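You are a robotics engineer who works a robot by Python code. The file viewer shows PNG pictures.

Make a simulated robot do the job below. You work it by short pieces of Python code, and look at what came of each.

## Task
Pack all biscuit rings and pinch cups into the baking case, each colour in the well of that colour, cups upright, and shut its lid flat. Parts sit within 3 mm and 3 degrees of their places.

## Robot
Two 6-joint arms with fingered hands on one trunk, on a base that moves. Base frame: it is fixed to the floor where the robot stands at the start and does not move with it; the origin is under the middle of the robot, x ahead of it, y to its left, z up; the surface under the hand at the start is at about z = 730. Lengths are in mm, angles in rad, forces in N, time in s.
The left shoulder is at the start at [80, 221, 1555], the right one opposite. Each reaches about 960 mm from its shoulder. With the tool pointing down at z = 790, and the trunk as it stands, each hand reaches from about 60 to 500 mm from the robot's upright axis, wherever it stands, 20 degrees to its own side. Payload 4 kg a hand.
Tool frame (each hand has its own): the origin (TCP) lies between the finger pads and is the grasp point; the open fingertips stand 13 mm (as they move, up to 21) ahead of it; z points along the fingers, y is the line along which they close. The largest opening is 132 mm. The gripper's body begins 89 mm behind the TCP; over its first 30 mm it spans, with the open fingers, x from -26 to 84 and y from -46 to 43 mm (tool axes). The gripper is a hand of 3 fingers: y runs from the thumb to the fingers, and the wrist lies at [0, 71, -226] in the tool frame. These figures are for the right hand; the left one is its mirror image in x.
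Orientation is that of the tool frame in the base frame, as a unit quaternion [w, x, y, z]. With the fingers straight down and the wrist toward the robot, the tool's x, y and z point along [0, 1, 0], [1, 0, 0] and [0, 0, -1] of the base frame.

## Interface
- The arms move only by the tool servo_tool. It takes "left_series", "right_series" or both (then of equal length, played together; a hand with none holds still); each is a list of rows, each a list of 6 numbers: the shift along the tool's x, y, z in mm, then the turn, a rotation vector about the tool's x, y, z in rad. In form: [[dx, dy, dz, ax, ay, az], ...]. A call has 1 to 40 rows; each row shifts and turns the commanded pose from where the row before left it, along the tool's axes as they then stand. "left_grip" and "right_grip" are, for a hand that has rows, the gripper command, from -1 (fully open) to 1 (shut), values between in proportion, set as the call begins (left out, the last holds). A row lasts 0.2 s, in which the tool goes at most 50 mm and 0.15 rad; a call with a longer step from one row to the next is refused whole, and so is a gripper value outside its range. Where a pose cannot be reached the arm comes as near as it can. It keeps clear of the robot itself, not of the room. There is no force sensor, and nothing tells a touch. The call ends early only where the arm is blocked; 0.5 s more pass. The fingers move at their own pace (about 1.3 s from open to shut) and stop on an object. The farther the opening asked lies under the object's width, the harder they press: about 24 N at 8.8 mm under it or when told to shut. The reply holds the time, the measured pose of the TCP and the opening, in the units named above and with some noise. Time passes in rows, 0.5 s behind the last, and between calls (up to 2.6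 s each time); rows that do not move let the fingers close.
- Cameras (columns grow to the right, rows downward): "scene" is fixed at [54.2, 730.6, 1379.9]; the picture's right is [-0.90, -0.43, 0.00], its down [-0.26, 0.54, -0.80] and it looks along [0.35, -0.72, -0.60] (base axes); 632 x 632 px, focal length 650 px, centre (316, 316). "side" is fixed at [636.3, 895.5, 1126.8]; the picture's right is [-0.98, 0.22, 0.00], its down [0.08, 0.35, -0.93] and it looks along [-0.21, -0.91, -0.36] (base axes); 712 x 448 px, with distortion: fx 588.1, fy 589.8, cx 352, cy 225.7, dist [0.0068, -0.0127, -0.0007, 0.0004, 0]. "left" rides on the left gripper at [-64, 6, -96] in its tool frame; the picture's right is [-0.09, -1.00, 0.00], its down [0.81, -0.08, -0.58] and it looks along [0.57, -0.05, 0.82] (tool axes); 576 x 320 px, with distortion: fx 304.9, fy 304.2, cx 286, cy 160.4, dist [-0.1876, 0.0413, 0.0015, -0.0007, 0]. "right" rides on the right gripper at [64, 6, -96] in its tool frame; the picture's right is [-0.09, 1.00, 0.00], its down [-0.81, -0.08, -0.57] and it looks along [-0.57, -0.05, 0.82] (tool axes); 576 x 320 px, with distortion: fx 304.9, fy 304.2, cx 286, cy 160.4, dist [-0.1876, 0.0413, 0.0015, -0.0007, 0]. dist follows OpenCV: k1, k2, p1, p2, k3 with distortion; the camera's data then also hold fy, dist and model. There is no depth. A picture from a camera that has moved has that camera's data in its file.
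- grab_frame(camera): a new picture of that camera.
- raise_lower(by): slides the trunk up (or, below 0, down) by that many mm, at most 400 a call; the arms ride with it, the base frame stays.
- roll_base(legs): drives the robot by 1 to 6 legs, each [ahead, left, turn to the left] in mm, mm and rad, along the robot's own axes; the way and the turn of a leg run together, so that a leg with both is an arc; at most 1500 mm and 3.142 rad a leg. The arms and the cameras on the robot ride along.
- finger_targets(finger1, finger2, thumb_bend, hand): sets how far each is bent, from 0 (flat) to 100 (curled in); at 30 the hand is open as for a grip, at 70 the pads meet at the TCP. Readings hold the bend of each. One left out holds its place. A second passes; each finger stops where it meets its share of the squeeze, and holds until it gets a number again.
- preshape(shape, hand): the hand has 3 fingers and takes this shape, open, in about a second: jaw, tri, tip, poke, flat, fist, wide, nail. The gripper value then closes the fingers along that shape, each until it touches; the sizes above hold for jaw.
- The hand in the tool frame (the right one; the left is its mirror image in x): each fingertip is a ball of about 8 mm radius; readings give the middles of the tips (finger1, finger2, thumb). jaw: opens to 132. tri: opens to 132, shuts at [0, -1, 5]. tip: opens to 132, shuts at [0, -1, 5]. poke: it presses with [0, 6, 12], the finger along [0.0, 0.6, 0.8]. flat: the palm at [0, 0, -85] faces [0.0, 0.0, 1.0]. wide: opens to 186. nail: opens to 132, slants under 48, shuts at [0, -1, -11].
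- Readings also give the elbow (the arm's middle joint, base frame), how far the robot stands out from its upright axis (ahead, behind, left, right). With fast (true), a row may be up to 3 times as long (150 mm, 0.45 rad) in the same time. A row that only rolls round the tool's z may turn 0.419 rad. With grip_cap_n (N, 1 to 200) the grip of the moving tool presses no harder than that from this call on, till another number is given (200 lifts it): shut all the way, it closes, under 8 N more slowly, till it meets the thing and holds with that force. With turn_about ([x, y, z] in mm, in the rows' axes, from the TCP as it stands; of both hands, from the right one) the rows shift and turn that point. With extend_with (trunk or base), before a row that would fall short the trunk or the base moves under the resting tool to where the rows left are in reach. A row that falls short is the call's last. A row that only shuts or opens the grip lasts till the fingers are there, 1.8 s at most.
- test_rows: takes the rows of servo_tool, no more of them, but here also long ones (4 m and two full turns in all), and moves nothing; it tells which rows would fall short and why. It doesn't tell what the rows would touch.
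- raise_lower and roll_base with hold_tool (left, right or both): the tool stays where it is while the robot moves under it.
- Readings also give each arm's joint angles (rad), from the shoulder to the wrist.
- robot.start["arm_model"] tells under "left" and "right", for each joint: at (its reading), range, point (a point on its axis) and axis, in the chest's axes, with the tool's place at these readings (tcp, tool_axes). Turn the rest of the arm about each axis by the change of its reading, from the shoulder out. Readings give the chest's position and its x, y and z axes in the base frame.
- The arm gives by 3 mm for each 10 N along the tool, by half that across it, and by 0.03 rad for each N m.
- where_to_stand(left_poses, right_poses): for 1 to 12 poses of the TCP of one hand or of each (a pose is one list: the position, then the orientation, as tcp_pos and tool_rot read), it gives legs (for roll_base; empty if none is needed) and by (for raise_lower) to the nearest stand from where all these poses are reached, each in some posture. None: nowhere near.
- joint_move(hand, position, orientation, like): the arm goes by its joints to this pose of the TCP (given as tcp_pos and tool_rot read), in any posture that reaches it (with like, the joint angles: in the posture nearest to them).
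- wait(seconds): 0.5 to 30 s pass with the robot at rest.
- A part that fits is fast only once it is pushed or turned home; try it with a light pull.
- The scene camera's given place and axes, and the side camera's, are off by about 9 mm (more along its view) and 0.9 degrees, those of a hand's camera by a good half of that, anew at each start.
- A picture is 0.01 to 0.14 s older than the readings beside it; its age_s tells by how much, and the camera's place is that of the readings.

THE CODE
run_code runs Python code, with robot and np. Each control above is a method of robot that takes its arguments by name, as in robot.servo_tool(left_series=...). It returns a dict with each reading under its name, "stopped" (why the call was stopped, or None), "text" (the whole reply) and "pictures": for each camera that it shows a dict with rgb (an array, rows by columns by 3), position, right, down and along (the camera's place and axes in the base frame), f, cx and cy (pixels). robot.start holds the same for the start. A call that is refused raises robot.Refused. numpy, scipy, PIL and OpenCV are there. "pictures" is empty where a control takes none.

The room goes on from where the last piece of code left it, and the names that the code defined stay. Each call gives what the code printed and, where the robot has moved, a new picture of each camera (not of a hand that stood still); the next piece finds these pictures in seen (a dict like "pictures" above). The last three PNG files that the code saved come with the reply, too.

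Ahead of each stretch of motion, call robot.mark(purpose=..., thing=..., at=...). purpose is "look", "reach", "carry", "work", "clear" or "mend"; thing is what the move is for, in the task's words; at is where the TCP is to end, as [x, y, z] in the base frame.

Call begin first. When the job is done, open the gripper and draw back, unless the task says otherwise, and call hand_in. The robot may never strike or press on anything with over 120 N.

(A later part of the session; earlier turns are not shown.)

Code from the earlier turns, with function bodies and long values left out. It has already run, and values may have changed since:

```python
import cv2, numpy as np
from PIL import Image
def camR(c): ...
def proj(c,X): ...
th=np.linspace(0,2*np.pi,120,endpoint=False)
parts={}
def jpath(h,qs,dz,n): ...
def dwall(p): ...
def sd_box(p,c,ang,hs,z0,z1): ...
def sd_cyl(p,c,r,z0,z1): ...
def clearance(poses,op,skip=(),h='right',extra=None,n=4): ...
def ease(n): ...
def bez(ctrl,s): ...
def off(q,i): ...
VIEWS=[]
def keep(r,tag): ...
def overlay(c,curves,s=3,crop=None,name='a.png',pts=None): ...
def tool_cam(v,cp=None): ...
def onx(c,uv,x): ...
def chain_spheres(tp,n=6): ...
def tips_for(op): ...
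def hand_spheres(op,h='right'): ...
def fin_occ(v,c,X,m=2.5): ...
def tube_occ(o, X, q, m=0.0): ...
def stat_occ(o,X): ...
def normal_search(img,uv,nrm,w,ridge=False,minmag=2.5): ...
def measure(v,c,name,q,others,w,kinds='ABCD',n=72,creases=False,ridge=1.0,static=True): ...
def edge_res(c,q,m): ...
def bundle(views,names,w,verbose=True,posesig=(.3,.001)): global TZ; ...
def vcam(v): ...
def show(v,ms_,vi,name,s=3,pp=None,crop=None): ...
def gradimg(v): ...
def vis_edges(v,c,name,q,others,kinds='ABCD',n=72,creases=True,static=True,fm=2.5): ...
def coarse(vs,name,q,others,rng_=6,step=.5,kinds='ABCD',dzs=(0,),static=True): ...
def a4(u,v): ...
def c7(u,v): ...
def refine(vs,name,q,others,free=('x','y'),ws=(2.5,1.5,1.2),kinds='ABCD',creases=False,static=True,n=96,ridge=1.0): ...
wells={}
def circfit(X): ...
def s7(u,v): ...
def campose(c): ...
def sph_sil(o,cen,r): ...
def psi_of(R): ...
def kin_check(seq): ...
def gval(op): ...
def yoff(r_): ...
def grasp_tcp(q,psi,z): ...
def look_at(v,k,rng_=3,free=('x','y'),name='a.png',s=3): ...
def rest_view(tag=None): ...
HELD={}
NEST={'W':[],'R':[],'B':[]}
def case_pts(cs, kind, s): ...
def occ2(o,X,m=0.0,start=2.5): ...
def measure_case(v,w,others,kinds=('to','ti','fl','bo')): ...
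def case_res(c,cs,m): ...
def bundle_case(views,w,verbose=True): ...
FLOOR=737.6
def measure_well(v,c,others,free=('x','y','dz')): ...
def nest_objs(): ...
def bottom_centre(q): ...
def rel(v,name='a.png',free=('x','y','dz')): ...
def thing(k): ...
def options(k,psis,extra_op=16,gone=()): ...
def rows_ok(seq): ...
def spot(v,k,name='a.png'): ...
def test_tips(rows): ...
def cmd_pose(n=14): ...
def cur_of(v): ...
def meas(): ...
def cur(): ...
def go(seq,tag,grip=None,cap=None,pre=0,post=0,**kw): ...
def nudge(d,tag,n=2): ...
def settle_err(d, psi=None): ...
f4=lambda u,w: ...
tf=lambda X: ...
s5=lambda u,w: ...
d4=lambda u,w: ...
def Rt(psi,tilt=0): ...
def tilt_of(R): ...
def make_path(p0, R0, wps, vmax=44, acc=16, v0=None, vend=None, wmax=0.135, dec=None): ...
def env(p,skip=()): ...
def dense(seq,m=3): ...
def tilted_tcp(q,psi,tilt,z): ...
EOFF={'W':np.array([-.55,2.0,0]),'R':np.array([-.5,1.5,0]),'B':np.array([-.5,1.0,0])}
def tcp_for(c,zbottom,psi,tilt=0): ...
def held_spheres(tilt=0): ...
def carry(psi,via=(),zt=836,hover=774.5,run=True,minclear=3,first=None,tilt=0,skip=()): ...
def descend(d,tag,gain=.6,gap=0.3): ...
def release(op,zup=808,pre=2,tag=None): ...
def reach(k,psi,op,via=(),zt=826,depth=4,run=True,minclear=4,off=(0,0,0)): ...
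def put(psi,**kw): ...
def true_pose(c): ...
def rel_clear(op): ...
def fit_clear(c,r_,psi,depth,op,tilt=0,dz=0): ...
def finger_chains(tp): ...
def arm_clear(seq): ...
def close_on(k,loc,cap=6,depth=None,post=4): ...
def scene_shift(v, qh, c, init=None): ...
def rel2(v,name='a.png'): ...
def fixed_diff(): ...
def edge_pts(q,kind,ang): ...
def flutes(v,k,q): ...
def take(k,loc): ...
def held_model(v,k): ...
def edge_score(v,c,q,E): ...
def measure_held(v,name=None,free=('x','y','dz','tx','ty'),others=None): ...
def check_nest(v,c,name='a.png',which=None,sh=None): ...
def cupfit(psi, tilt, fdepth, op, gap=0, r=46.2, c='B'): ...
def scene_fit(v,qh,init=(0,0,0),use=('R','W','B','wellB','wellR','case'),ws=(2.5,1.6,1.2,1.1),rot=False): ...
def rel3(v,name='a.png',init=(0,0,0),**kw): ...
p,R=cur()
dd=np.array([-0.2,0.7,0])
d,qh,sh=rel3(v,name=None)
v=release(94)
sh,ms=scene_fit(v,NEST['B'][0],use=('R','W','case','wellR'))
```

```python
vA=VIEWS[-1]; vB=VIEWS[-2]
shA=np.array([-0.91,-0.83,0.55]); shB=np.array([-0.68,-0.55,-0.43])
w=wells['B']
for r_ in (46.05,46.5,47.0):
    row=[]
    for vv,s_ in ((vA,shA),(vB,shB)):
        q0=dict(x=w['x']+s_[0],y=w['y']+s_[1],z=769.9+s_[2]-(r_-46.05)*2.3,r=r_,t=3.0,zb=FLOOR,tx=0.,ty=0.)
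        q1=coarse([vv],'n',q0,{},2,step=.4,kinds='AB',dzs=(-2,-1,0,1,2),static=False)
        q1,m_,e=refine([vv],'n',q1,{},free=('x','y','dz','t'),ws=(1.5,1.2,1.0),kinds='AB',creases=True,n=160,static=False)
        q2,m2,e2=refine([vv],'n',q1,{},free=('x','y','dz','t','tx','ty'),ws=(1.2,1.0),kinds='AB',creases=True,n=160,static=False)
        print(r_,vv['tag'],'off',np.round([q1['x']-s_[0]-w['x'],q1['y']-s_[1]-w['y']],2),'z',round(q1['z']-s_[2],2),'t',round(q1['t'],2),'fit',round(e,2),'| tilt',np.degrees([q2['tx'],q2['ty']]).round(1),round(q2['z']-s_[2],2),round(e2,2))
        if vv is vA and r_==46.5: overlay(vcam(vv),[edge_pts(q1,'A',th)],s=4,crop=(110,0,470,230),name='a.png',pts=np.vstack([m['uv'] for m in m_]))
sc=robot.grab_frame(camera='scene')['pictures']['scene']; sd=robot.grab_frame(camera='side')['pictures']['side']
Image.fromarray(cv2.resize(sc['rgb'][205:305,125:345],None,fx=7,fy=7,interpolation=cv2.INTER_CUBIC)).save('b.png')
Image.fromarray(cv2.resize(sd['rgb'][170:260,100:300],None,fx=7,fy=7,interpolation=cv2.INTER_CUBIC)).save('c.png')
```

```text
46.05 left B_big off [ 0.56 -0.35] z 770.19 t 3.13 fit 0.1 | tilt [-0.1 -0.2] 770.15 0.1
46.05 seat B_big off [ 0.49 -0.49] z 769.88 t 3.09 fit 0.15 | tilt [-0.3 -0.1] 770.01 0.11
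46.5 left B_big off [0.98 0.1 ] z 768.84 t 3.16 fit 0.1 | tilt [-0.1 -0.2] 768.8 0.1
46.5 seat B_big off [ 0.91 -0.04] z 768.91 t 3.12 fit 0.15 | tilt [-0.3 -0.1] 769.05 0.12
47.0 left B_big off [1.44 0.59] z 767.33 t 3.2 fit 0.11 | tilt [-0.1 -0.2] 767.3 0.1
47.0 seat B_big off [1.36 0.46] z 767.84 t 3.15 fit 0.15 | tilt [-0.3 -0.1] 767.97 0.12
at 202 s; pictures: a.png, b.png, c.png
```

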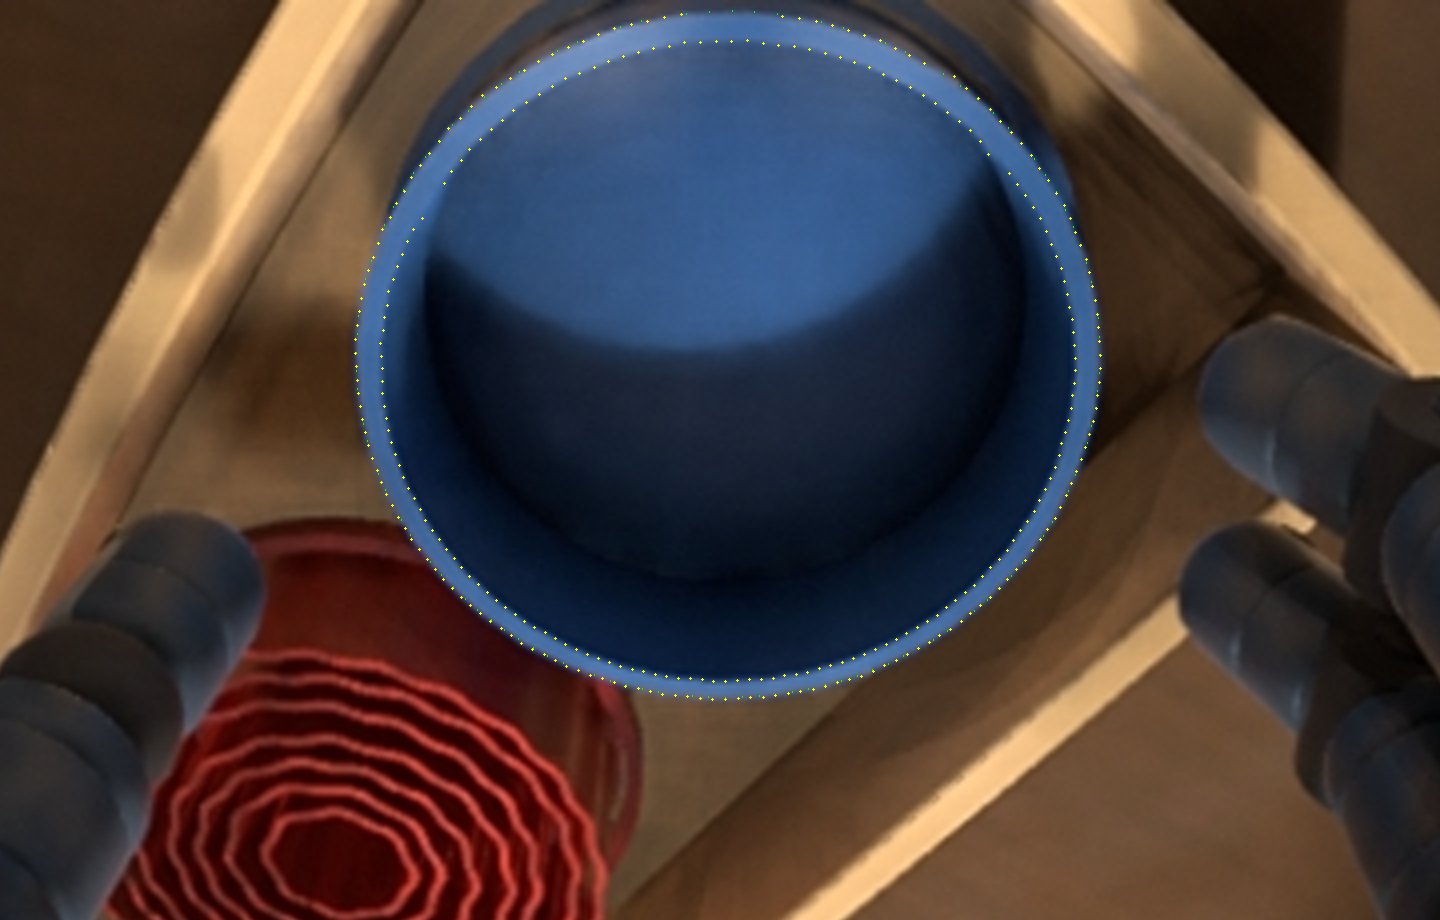

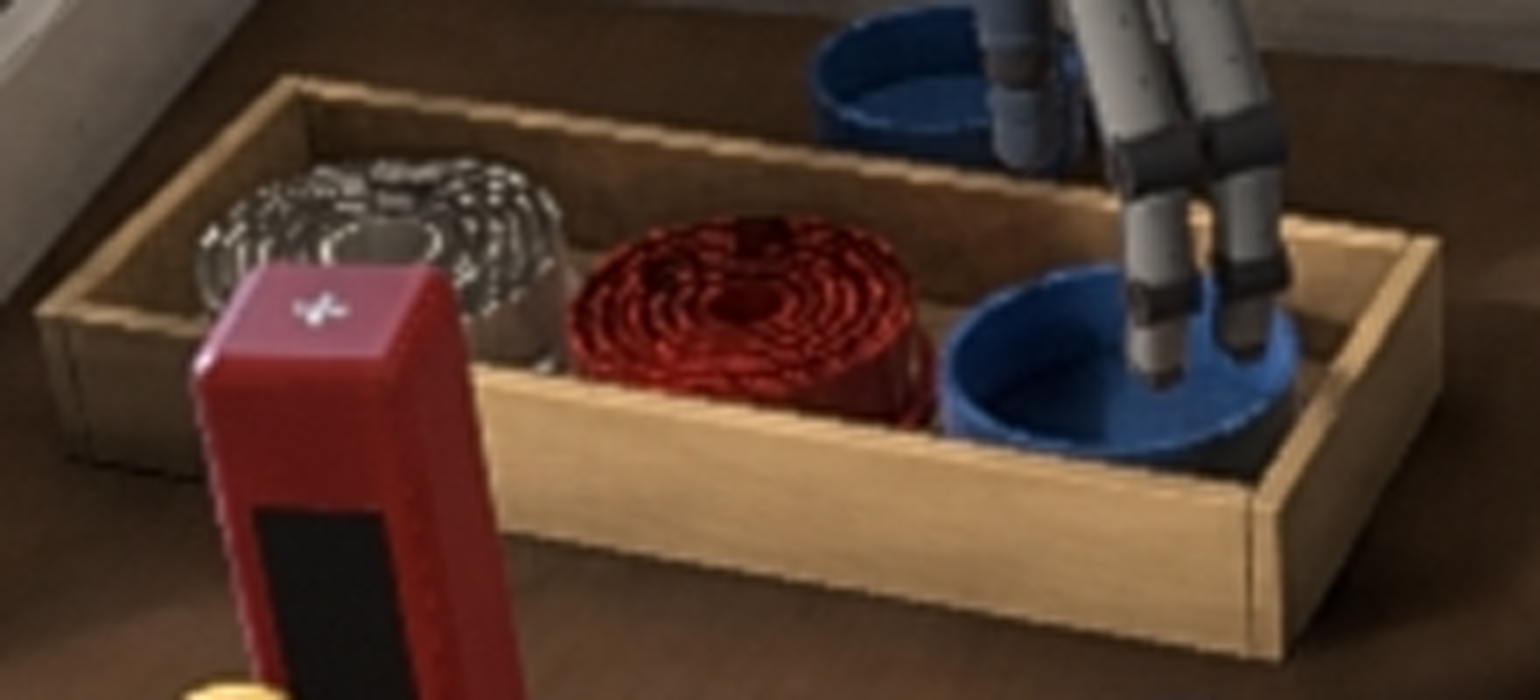

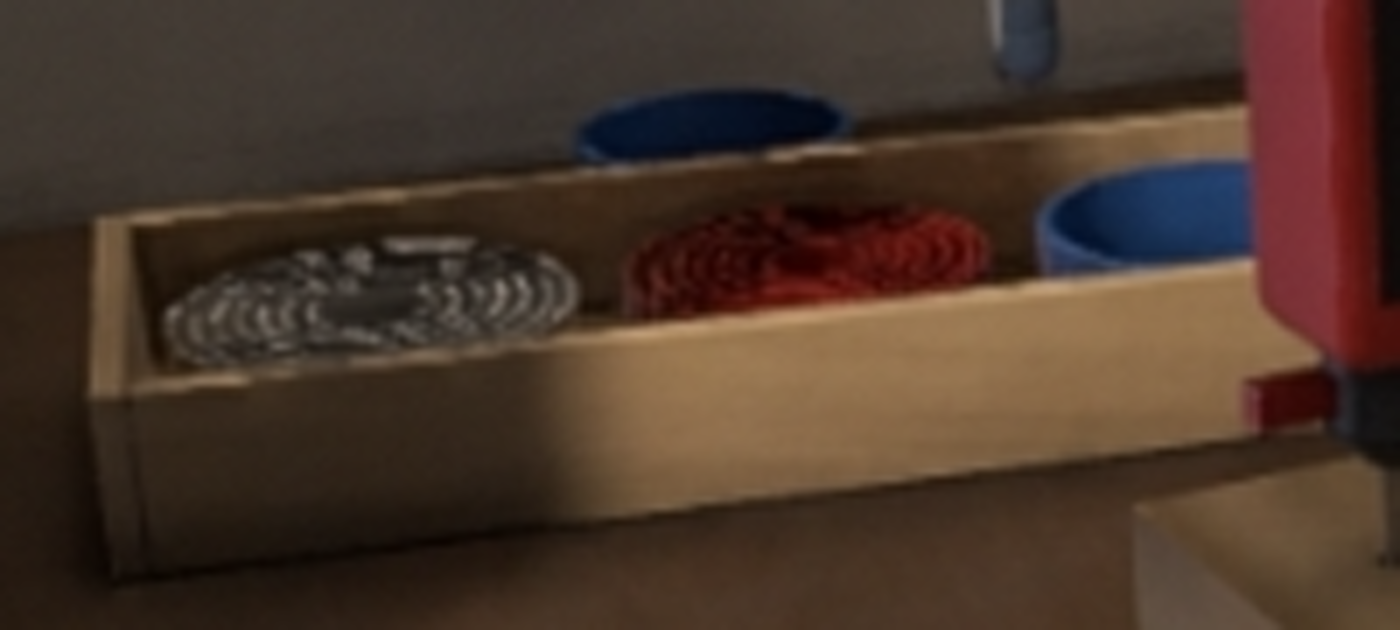

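```python
qb=NEST['B'][0]; qb.update(x=w['x']+0.95,y=w['y']+0.05,r=46.45,t=3.12,z=769.0,zb=FLOOR,zi=FLOOR+3.5)
for vv,s_ in ((vA,shA),(vB,shB)):
    q0=dict(qb,x=qb['x']+s_[0],y=qb['y']+s_[1],z=qb['z']+s_[2])
    for zi0 in (739.5,741,743):
        q1,m_,e=refine([vv],'n',dict(q0,zi=zi0+s_[2]),{},free=('zi',),ws=(2.5,1.5,1.2),kinds='D',n=160,static=False)
        print(vv['tag'],zi0,None if q1 is None else (round(q1['zi']-s_[2],2),round(e,2),sum(len(m['ang']) for m in m_)))
# other cups: views where they are well seen
for k in ('B_far','B_med','B_small'):
    q=parts[k]; good=[]
    for i,vv in enumerate(VIEWS):
        if vv.get('key')!='right': continue
        c=vcam(vv); X=edge_pts(q,'A',th); qq=(X-c['position'])@camR(c).T
        if (qq[:,2]<20).any(): continue
        uv=proj(c,X); ok=(uv[:,0]>3)&(uv[:,0]<572)&(uv[:,1]>3)&(uv[:,1]<316)&~fin_occ(vv,c,X)&(np.hypot(qq[:,0],qq[:,1])<1.3*qq[:,2])
        if ok.mean()>.55: good.append((i,vv['tag'],round(ok.mean(),2),int(qq[:,2].mean())))
    print(k,good)
```

```text
left B_big 739.5 (np.float64(742.37), 0.22, 91)
left B_big 741 (np.float64(742.38), 0.22, 91)
left B_big 743 (np.float64(742.39), 0.24, 92)
seat B_big 739.5 (np.float64(739.42), 0.58, 36)
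seat B_big 741 (np.float64(742.01), 0.3, 80)
seat B_big 743 (np.float64(742.01), 0.3, 80)
B_far [(1, 'high', np.float64(0.63), 479)]
B_med [(1, 'high', np.float64(0.73), 491), (2, 'low', np.float64(1.0), 319), (3, 'pre W_tiny', np.float64(1.0), 254), (4, 'at W_tiny', np.float64(1.0), 186), (5, 'at W_tiny*', np.float64(0.97), 186), (6, 'grip W_tiny', np.float64(0.96), 189)]
B_small [(3, 'pre W_tiny', np.float64(0.62), 321), (45, 'at R_tiny', np.float64(1.0), 163), (46, 'grip R_tiny', np.float64(0.72), 163)]
at 202 s; pictures: none, as the robot has not moved
```

```python
qb['zi']=741.8
parts['B_far'].update(r=39.9,t=3.1,z=757.0,zb=730.,zi=734.2,bt=4.2)
parts['B_med'].update(r=33.3,t=3.1,z=753.0,zb=730.,zi=734.2,bt=4.2)
parts['B_small'].update(r=26.75,t=3.1,z=749.0,zb=730.,zi=734.2,bt=4.2)
options('B_far',[110,120,130,135,140,145,150])
seq=reach('B_far',135,97,zt=815,depth=-0.5,run=False); print(arm_clear(seq))
```

```text
B_far 110 joint margin 0.51, max joint step 0.07, min elbow bend 1.33 [('table', (7.8, 0)), ('case', (18.8, 0)), ('wall', (23.2, 0)), ('shelf', (145.6, 3))]
B_far 120 joint margin 0.60, max joint step 0.07, min elbow bend 1.38 [('table', (7.8, 0)), ('case', (20.1, 0)), ('wall', (25.4, 0)), ('shelf', (146.9, 3))]
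B_far 130 joint margin 0.60, max joint step 0.07, min elbow bend 1.41 [('table', (7.8, 0)), ('case', (23.2, 0)), ('wall', (29.4, 0)), ('shelf', (149.4, 3))]
B_far 135 joint margin 0.51, max joint step 0.07, min elbow bend 1.43 [('table', (7.8, 0)), ('case', (25.4, 0)), ('wall', (32.1, 0)), ('shelf', (151.0, 3))]
B_far 140 joint margin 0.42, max joint step 0.07, min elbow bend 1.44 [('table', (7.8, 0)), ('case', (28.1, 0)), ('wall', (35.2, 0)), ('shelf', (152.9, 3))]
B_far 145 joint margin 0.32, max joint step 0.07, min elbow bend 1.45 [('table', (7.8, 0)), ('case', (31.1, 0)), ('wall', (38.7, 0)), ('shelf', (155.0, 3))]
B_far 150 joint margin 0.22, max joint step 0.07, min elbow bend 1.46 [('table', (7.8, 0)), ('case', (34.6, 0)), ('wall', (35.5, 0)), ('shelf', (155.6, 3))]
10 joint margin 0.54, max joint step 0.11, min elbow bend 1.44 [('table', (12.3, 27)), ('case', (18.2, 0)), ('wall', (32.3, 21)), ('B_med', (83.2, 0))]
[('wall', 105, 7), ('case', 155, 9), ('table', 173, 3)]
at 202 s; pictures: scene, side
```

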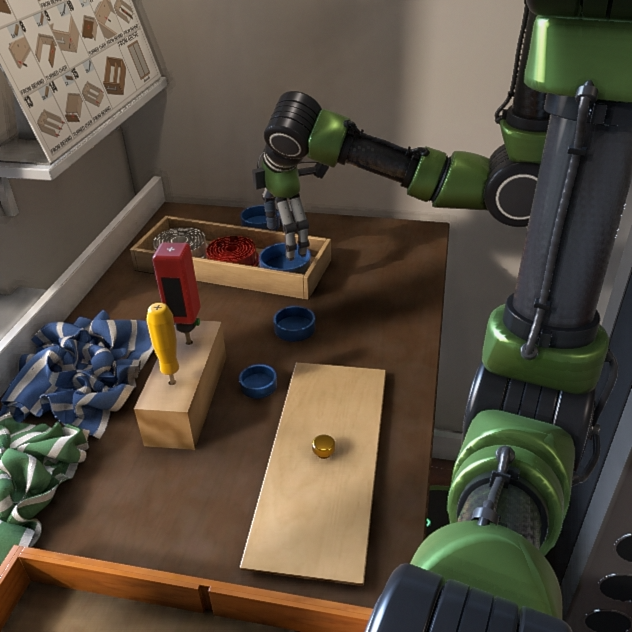

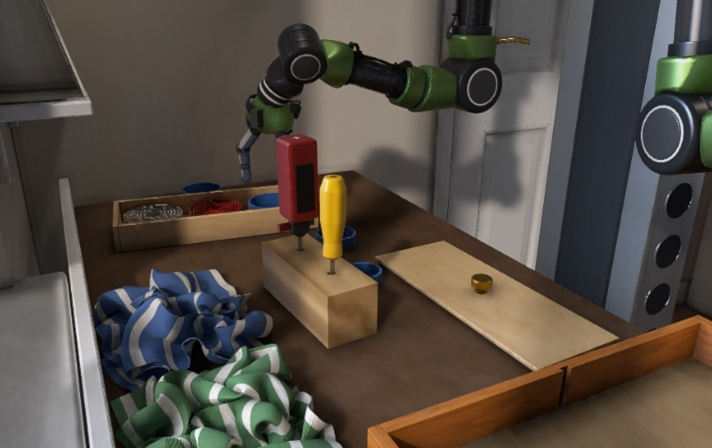

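```python
v=reach('B_far',140,96,zt=815,depth=-0.5)
q,loc,e=spot(v,'B_far')
print(q)
```

```text
10 joint margin 0.45, max joint step 0.11, min elbow bend 1.45 [('table', (12.3, 27)), ('case', (18.4, 0)), ('wall', (35.2, 21)), ('B_med', (83.7, 0))]
[at B_far] rows 9 cmd [ 679.6 -298.6  757.5] cam-cmd [ 0.2 -0.2  0.7] read-cmd [-0.1  1.7  0.9] rot [-1.1  3.3 -4. ] open 94.9 base [39.4, 11.8, 0.241] chest 1344.8 t 204.7
B_far seen shift [ 0.4  0.9 -0.1] fit 0.15 n 145 rim centre in tool [-0.7  0.7  1.2]
{'x': np.float64(679.6587556101532), 'y': np.float64(-297.7724941283502), 'z': np.float64(756.9356647623592), 'r': 39.9, 't': 3.1, 'zb': np.float64(729.9356647623592), 'zi': np.float64(734.1356647623593), 'bt': 4.2}
at 205 s; pictures: scene, right, side, a.png
```

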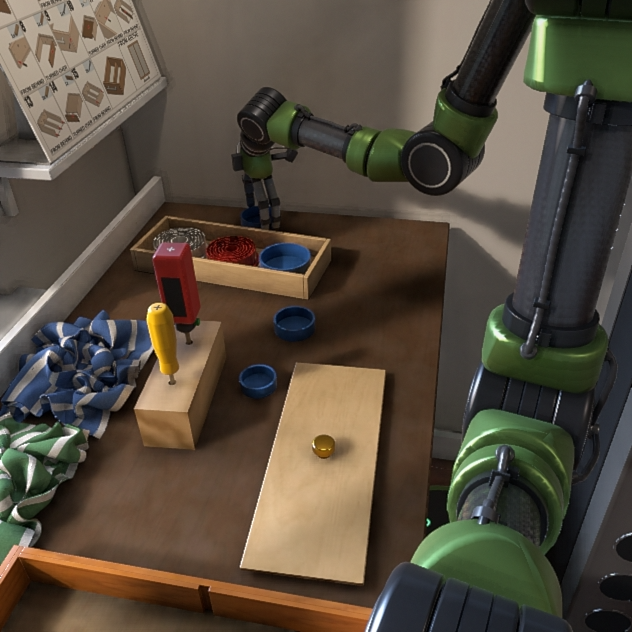

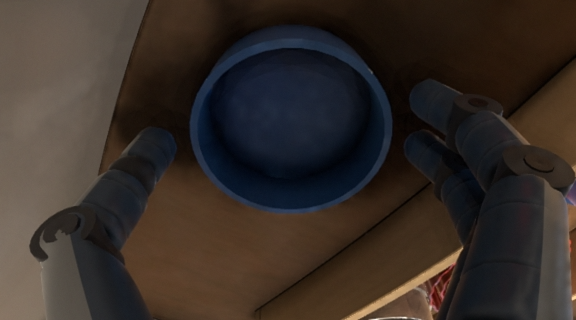

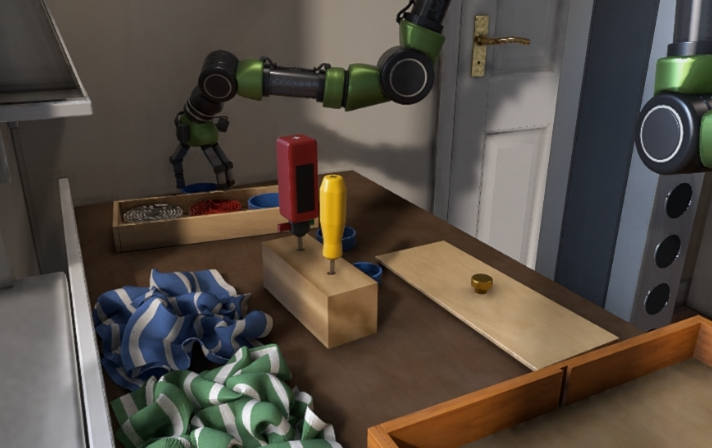

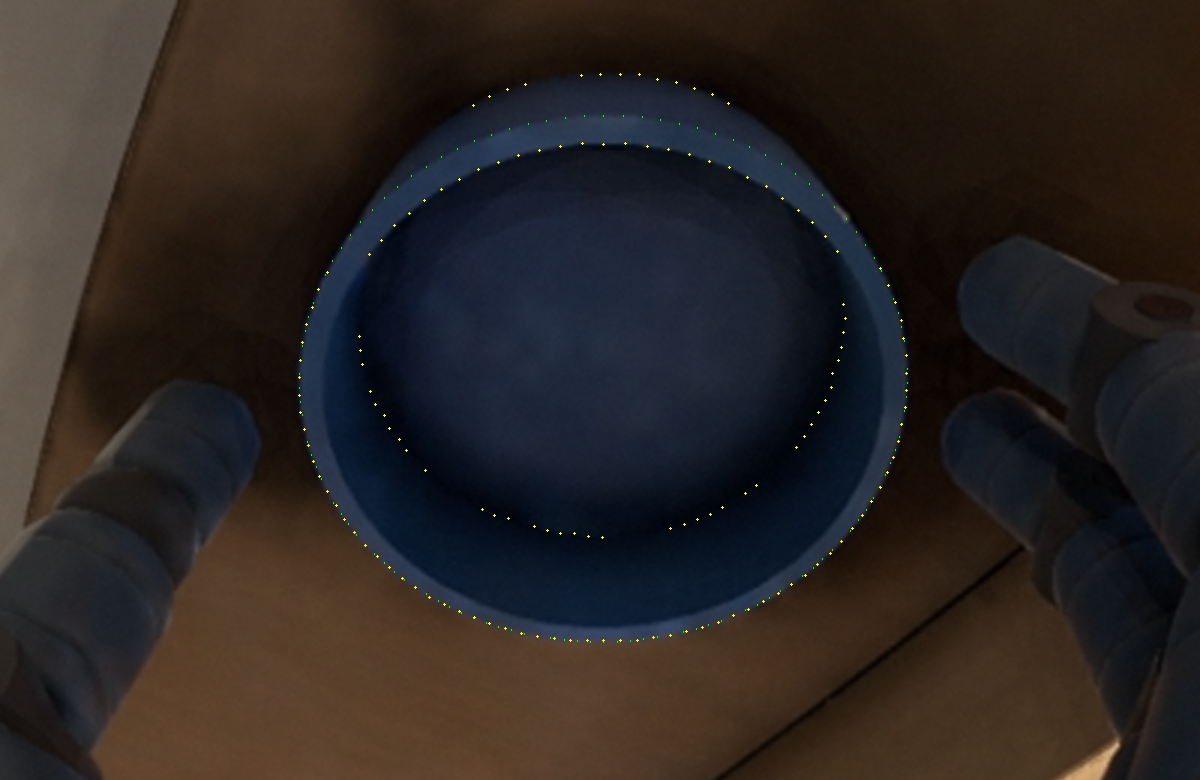

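```python
v=close_on('B_far',loc,cap=5,depth=-0.9,post=4)
HELD['up']=4.2
print(HELD['loc'],HELD['h'])
r_=carry(145,zt=834,hover=774.5,run=False)
print(arm_clear(r_))
```

```text
[grip B_far] rows 5 cmd [ 679.6 -298.6  757.5] cam-cmd [-0.1 -0.   0.6] read-cmd [-0.4  1.8  0.9] rot [-2.2  3.2 -4. ] open 72.9 base [39.5, 11.8, 0.241] chest 1344.8 t 206.4
held B_far rim [ 678.8 -296.9  756.9] tilt deg [ 0.1 -0.1] in tool [-0.8  1.7  1.2] fit 0.12 n 252
 tips [[12.5, 44.8, 4.6], [-11.7, 46.4, 4.5], [-0.1, -44.8, 4.6]]
[-0.8453339   1.69516635  1.22911771] 27.0
12 joint margin 0.42, max joint step 0.13, min elbow bend 1.45 [('case', (17.2, 27)), ('table', (31.8, 0)), ('wall', (38.3, 0)), ('B_med', (91.3, 27))]
[('wall', 101, 2), ('case', 155, 0), ('table', 172, 5)]
at 206 s; pictures: scene, right, side
```

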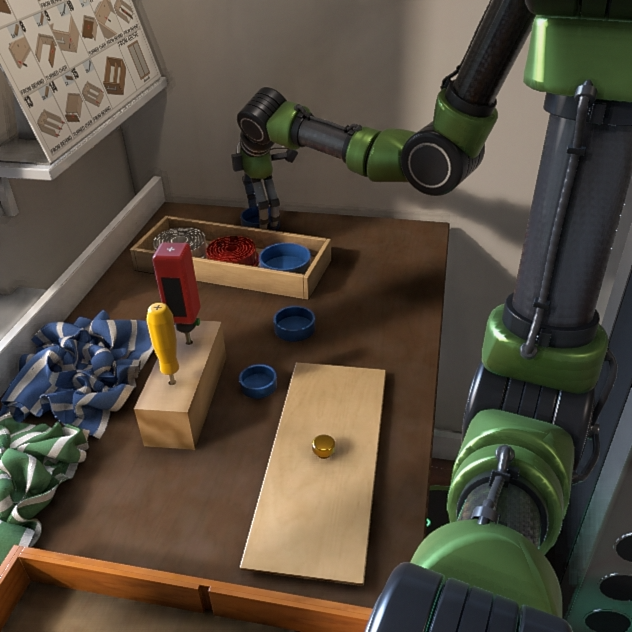

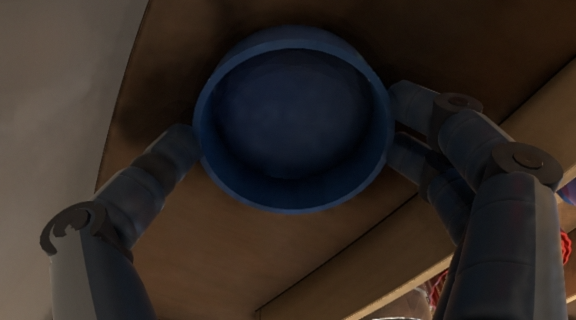

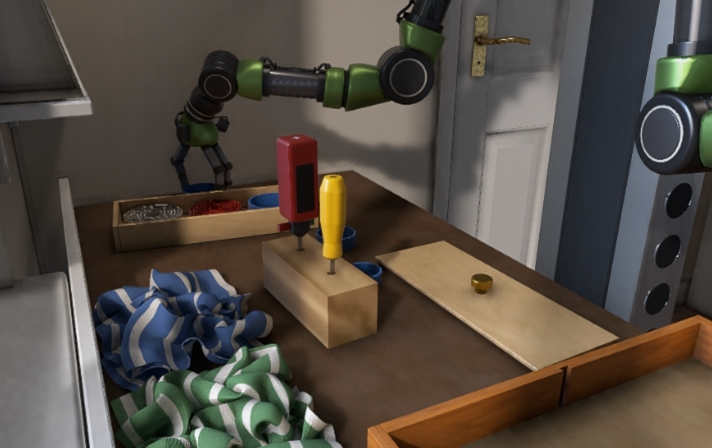

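```python
EOFF['B']=np.array([0.2,0.2,0.])
v=carry(142,zt=834,hover=774.5)
d,qh,sh=rel3(v)
```

```text
12 joint margin 0.42, max joint step 0.13, min elbow bend 1.45 [('case', (18.6, 27)), ('table', (31.6, 0)), ('wall', (38.3, 0)), ('B_med', (91.8, 27))]
[hover B_far] rows 11 cmd [ 546.6 -156.9  802.7] cam-cmd [1.  0.3 1.1] read-cmd [-0.3  0.8  0.4] rot [-0.4  2.4 -0.6] open 72.9 base [39.5, 11.8, 0.241] chest 1344.7 t 209.2
held B_far rim [ 546.9 -154.8  802.5] tilt deg [ 0.1 -0.2] in tool [-1.   1.7  1.3] fit 0.13 n 269
scene shift [ 1.28 -0.03  0.73] fit 0.26 {'W': 29, 'R': 363, 'B': 114, 'wellB': 56, 'wellR': 7, 'case': 138}
to go (bottom) [ -0.1  -0.7 -33. ]  rim [ 0.  -0.7]
at 209 s; pictures: scene, right, side, a.png
```

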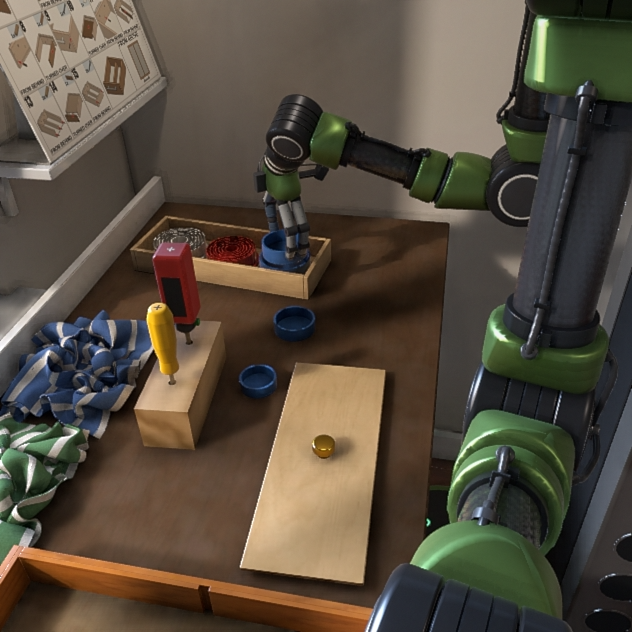

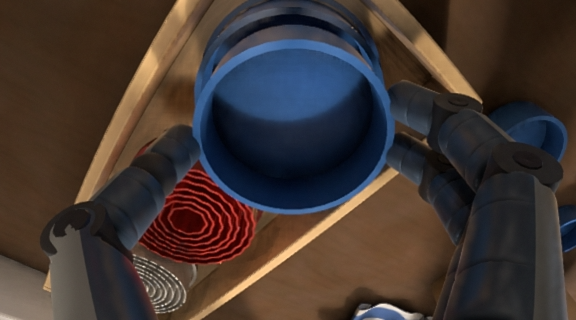

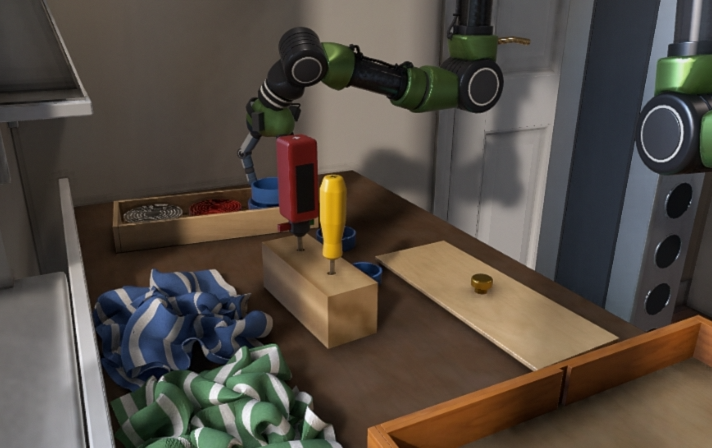

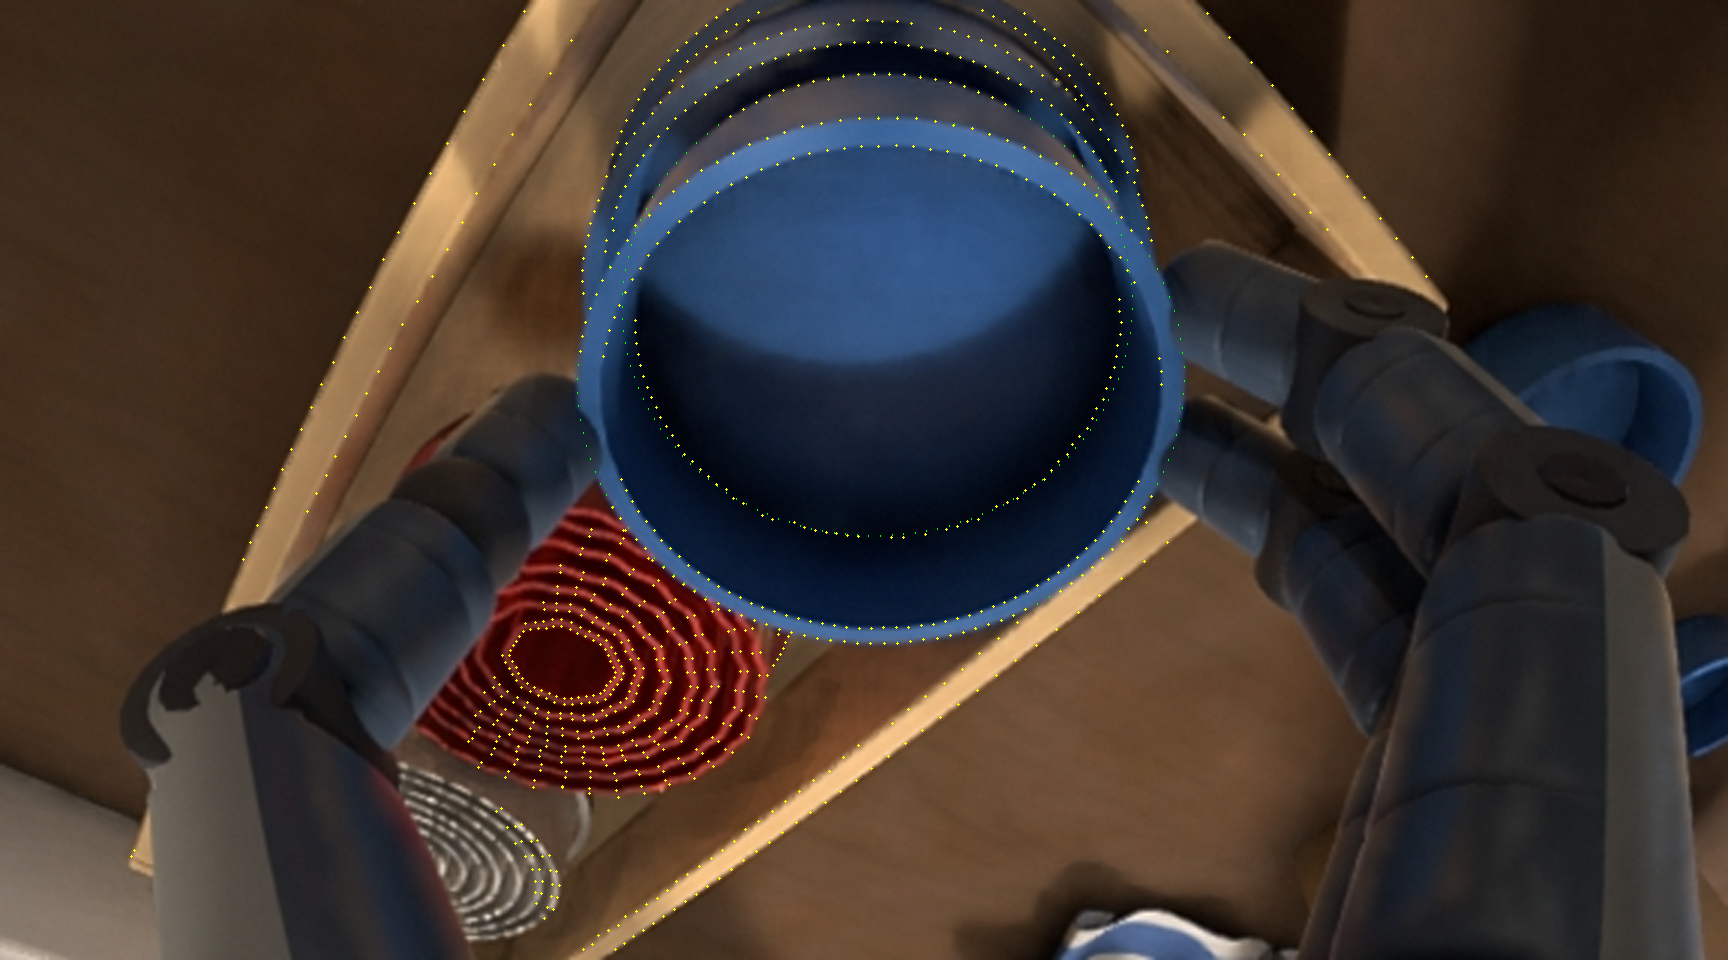

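```python
v=descend(d+[0.8,-0.3,0],'down B_far',gain=.6,gap=12.8)
d,qh,sh=rel3(v)
print(v['r']['right_fingertips'])
```

```text
[down B_far] rows 4 cmd [ 547.1 -157.5  782.6] cam-cmd [-2.  -0.1  2.2] read-cmd [-1.1 -0.1  1.3] rot [-1.1  2.  -1.9] open 72.9 base [39.5, 11.8, 0.241] chest 1344.7 t 210.4
held B_far rim [ 544.3 -155.8  783.6] tilt deg [-0.1 -0.1] in tool [-0.9  1.7  1.2] fit 0.13 n 241
scene shift [-0.73 -0.37  1.17] fit 0.29 {'W': 8, 'R': 394, 'B': 112, 'wellB': 69, 'wellR': 24, 'case': 124}
to go (bottom) [  0.5   0.1 -13.7]  rim [0.6 0. ]
[[12.5, 44.8, 4.6], [-11.7, 46.4, 4.5], [-0.1, -44.8, 4.6]]
at 210 s; pictures: scene, right, side, a.png
```

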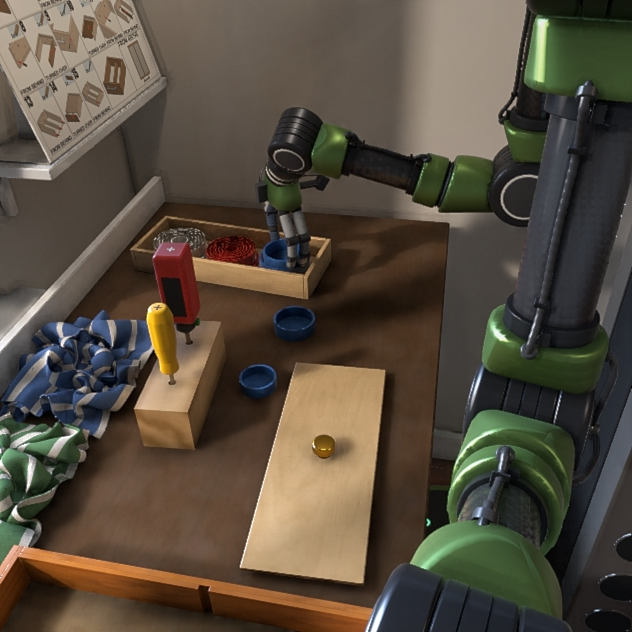

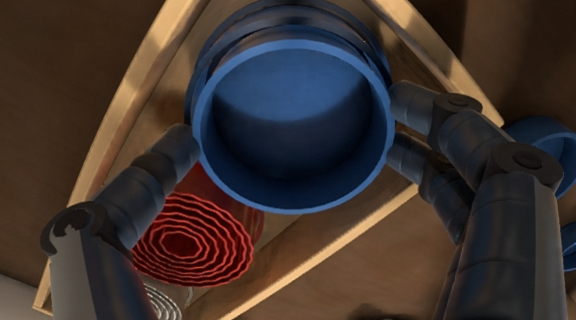

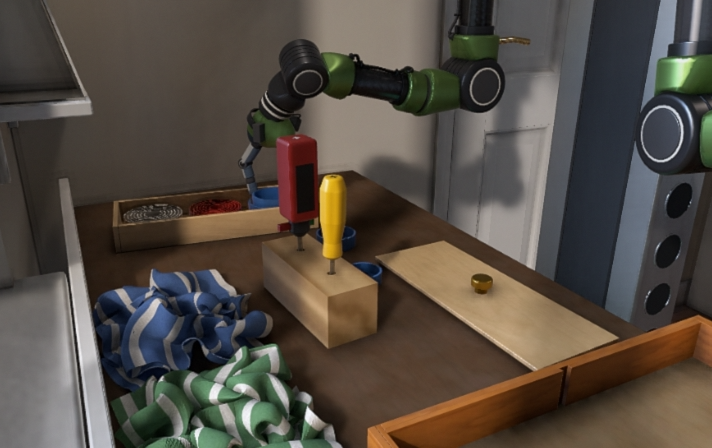

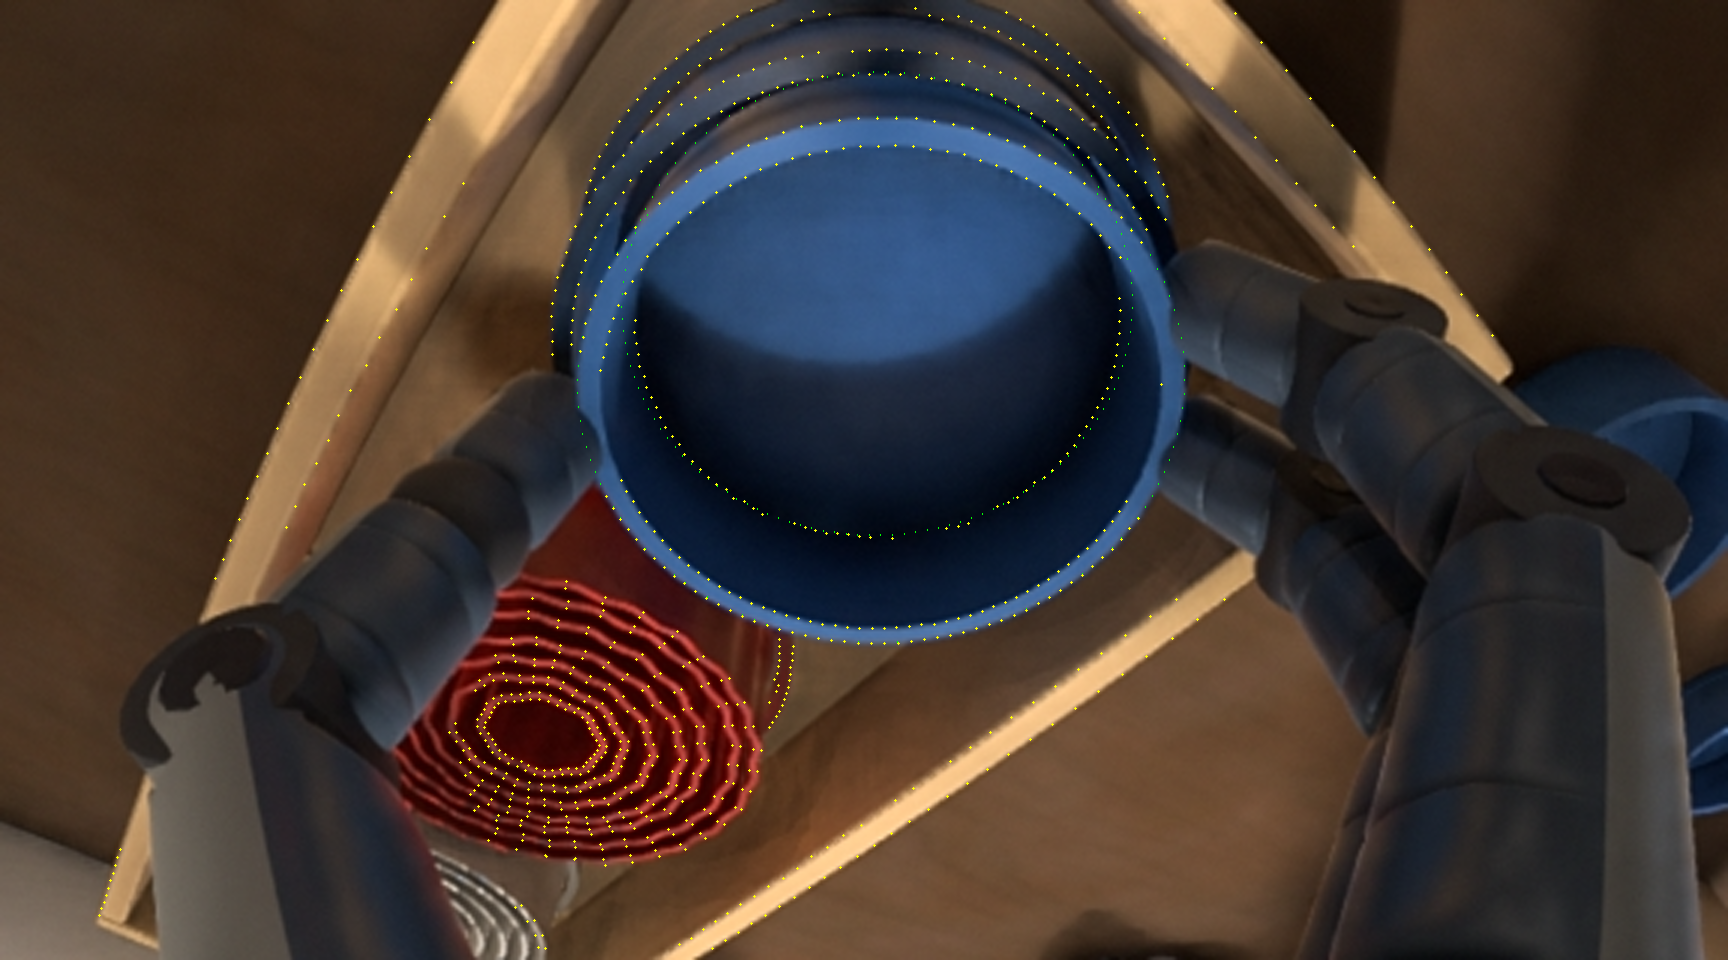

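```python
v=nudge(np.array([0.8,-0.3,-1.6]),'low B_far',n=1)
d,qh,sh=rel3(v,name=None)
```

```text
[low B_far] rows 1 cmd [ 547.9 -157.8  781. ] cam-cmd [-1.4  0.1  2.3] read-cmd [-1.2  0.8  1.4] rot [-0.8  2.5 -2.3] open 72.9 base [39.5, 11.8, 0.241] chest 1344.7 t 211.0
held B_far rim [ 545.6 -155.9  782.1] tilt deg [-0.2 -0. ] in tool [-0.9  1.7  1.1] fit 0.13 n 240
scene shift [0.48 0.2  1.32] fit 0.31 {'R': 381, 'B': 111, 'wellB': 79, 'wellR': 26, 'case': 125}
to go (bottom) [  0.4   0.8 -12. ]  rim [0.4 0.7]
at 211 s; pictures: scene, side
```

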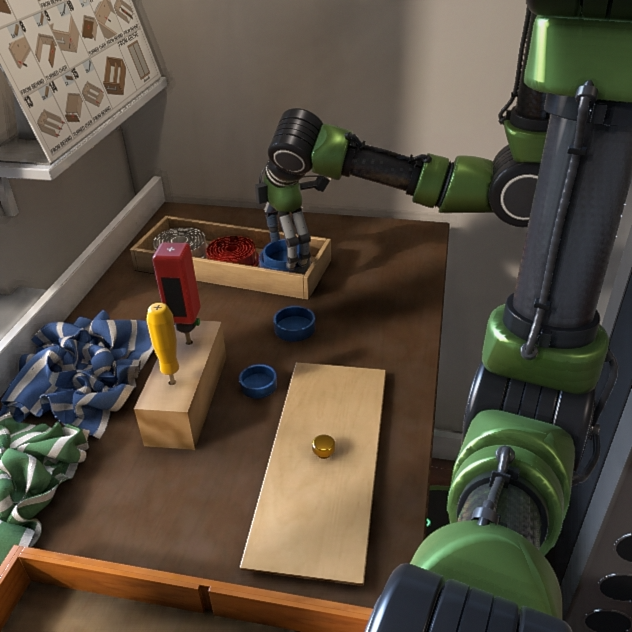

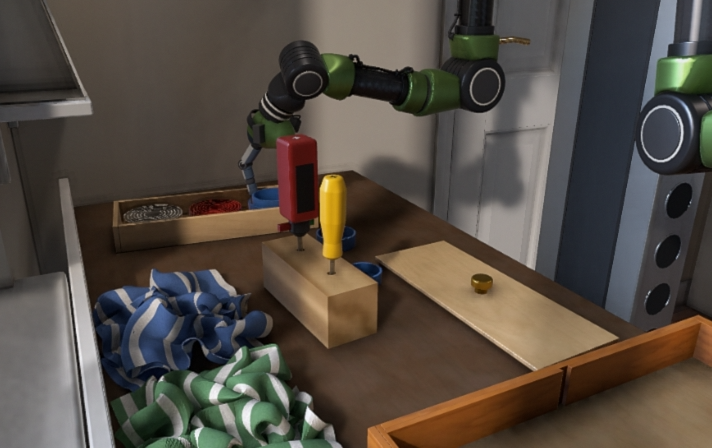

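```python
v=release(85)
NEST['B'][-1]['zi']=NEST['B'][-1]['zb']+4.2
def check_cups(v,name='a.png'):
    last=NEST['B'].pop()
    try: sh,ms=scene_fit(v,dict(last,z=last['z']+1),use=('R','W','case','wellR','B','wellB'))
    finally: NEST['B'].append(last)
    w=wells['B'];pts=[];cv_=[]
    for q in NEST['B']:
        q0=dict(q,x=q['x']+sh[0],y=q['y']+sh[1],z=q['z']+sh[2],tx=0.,ty=0.)
        q1=coarse([v],'n',q0,{},3.5 if q is last else 1,step=.35,kinds='AB',dzs=(-1,0,1) if q is last else (0,),static=False)
        q1,m_,e=refine([v],'n',q1,{},free=('x','y','dz'),ws=(1.3,1.1,1.0),kinds='AB',creases=True,n=160,static=False)
        q2,m2,e2=refine([v],'n',q1,{},free=('x','y','dz','tx','ty'),ws=(1.1,1.0),kinds='AB',creases=True,n=160,static=False)
        q3,m3,e3=refine([v],'n',dict(q1,z=769.0+sh[2]),{},free=('x','y','r'),ws=(2,1.3,1.0),kinds='AB',creases=True,n=160,static=False)
        print(q['name'],'off',np.round([q1['x']-sh[0]-w['x'],q1['y']-sh[1]-w['y']],2),'z',round(q1['z']-sh[2],2),'fit',round(e,2),'tilt',np.degrees([q2['tx'],q2['ty']]).round(1),'| if flush: off',np.round([q3['x']-sh[0]-w['x'],q3['y']-sh[1]-w['y']],2),'r',round(q3['r'],2),round(e3,2))
        if q is last: q.update(x=q1['x']-sh[0],y=q1['y']-sh[1],z=q1['z']-sh[2])
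        pts+=[m['uv'] for m in m_];cv_.append(edge_pts(q1,'A',th))
    overlay(vcam(v),cv_,s=4,crop=(110,0,470,230),name=name,pts=np.vstack(pts))
check_cups(v)
```

```text
[left B_far] rows 5 cmd [ 547.9 -157.8  808. ] cam-cmd [-2.4 -1.2  0.7] read-cmd [-1.7  1.4  0.5] rot [-1.4  3.1 -0.5] open 84.7 base [39.5, 11.8, 0.241] chest 1344.7 t 213.4
scene shift [-1.41 -1.21  0.47] fit 0.23 {'W': 83, 'R': 411, 'B': 287, 'wellB': 57, 'wellR': 52, 'case': 146}
B_big off [ 0.99 -0.01] z 769.05 fit 0.12 tilt [-0.3  0. ] | if flush: off [1.01 0.01] r 46.46 0.12
B_far off [ 0.2  -0.99] z 769.22 fit 0.13 tilt [-0.2 -0. ] | if flush: off [ 0.27 -0.92] r 39.96 0.12
at 213 s; pictures: scene, right, side, a.png
```

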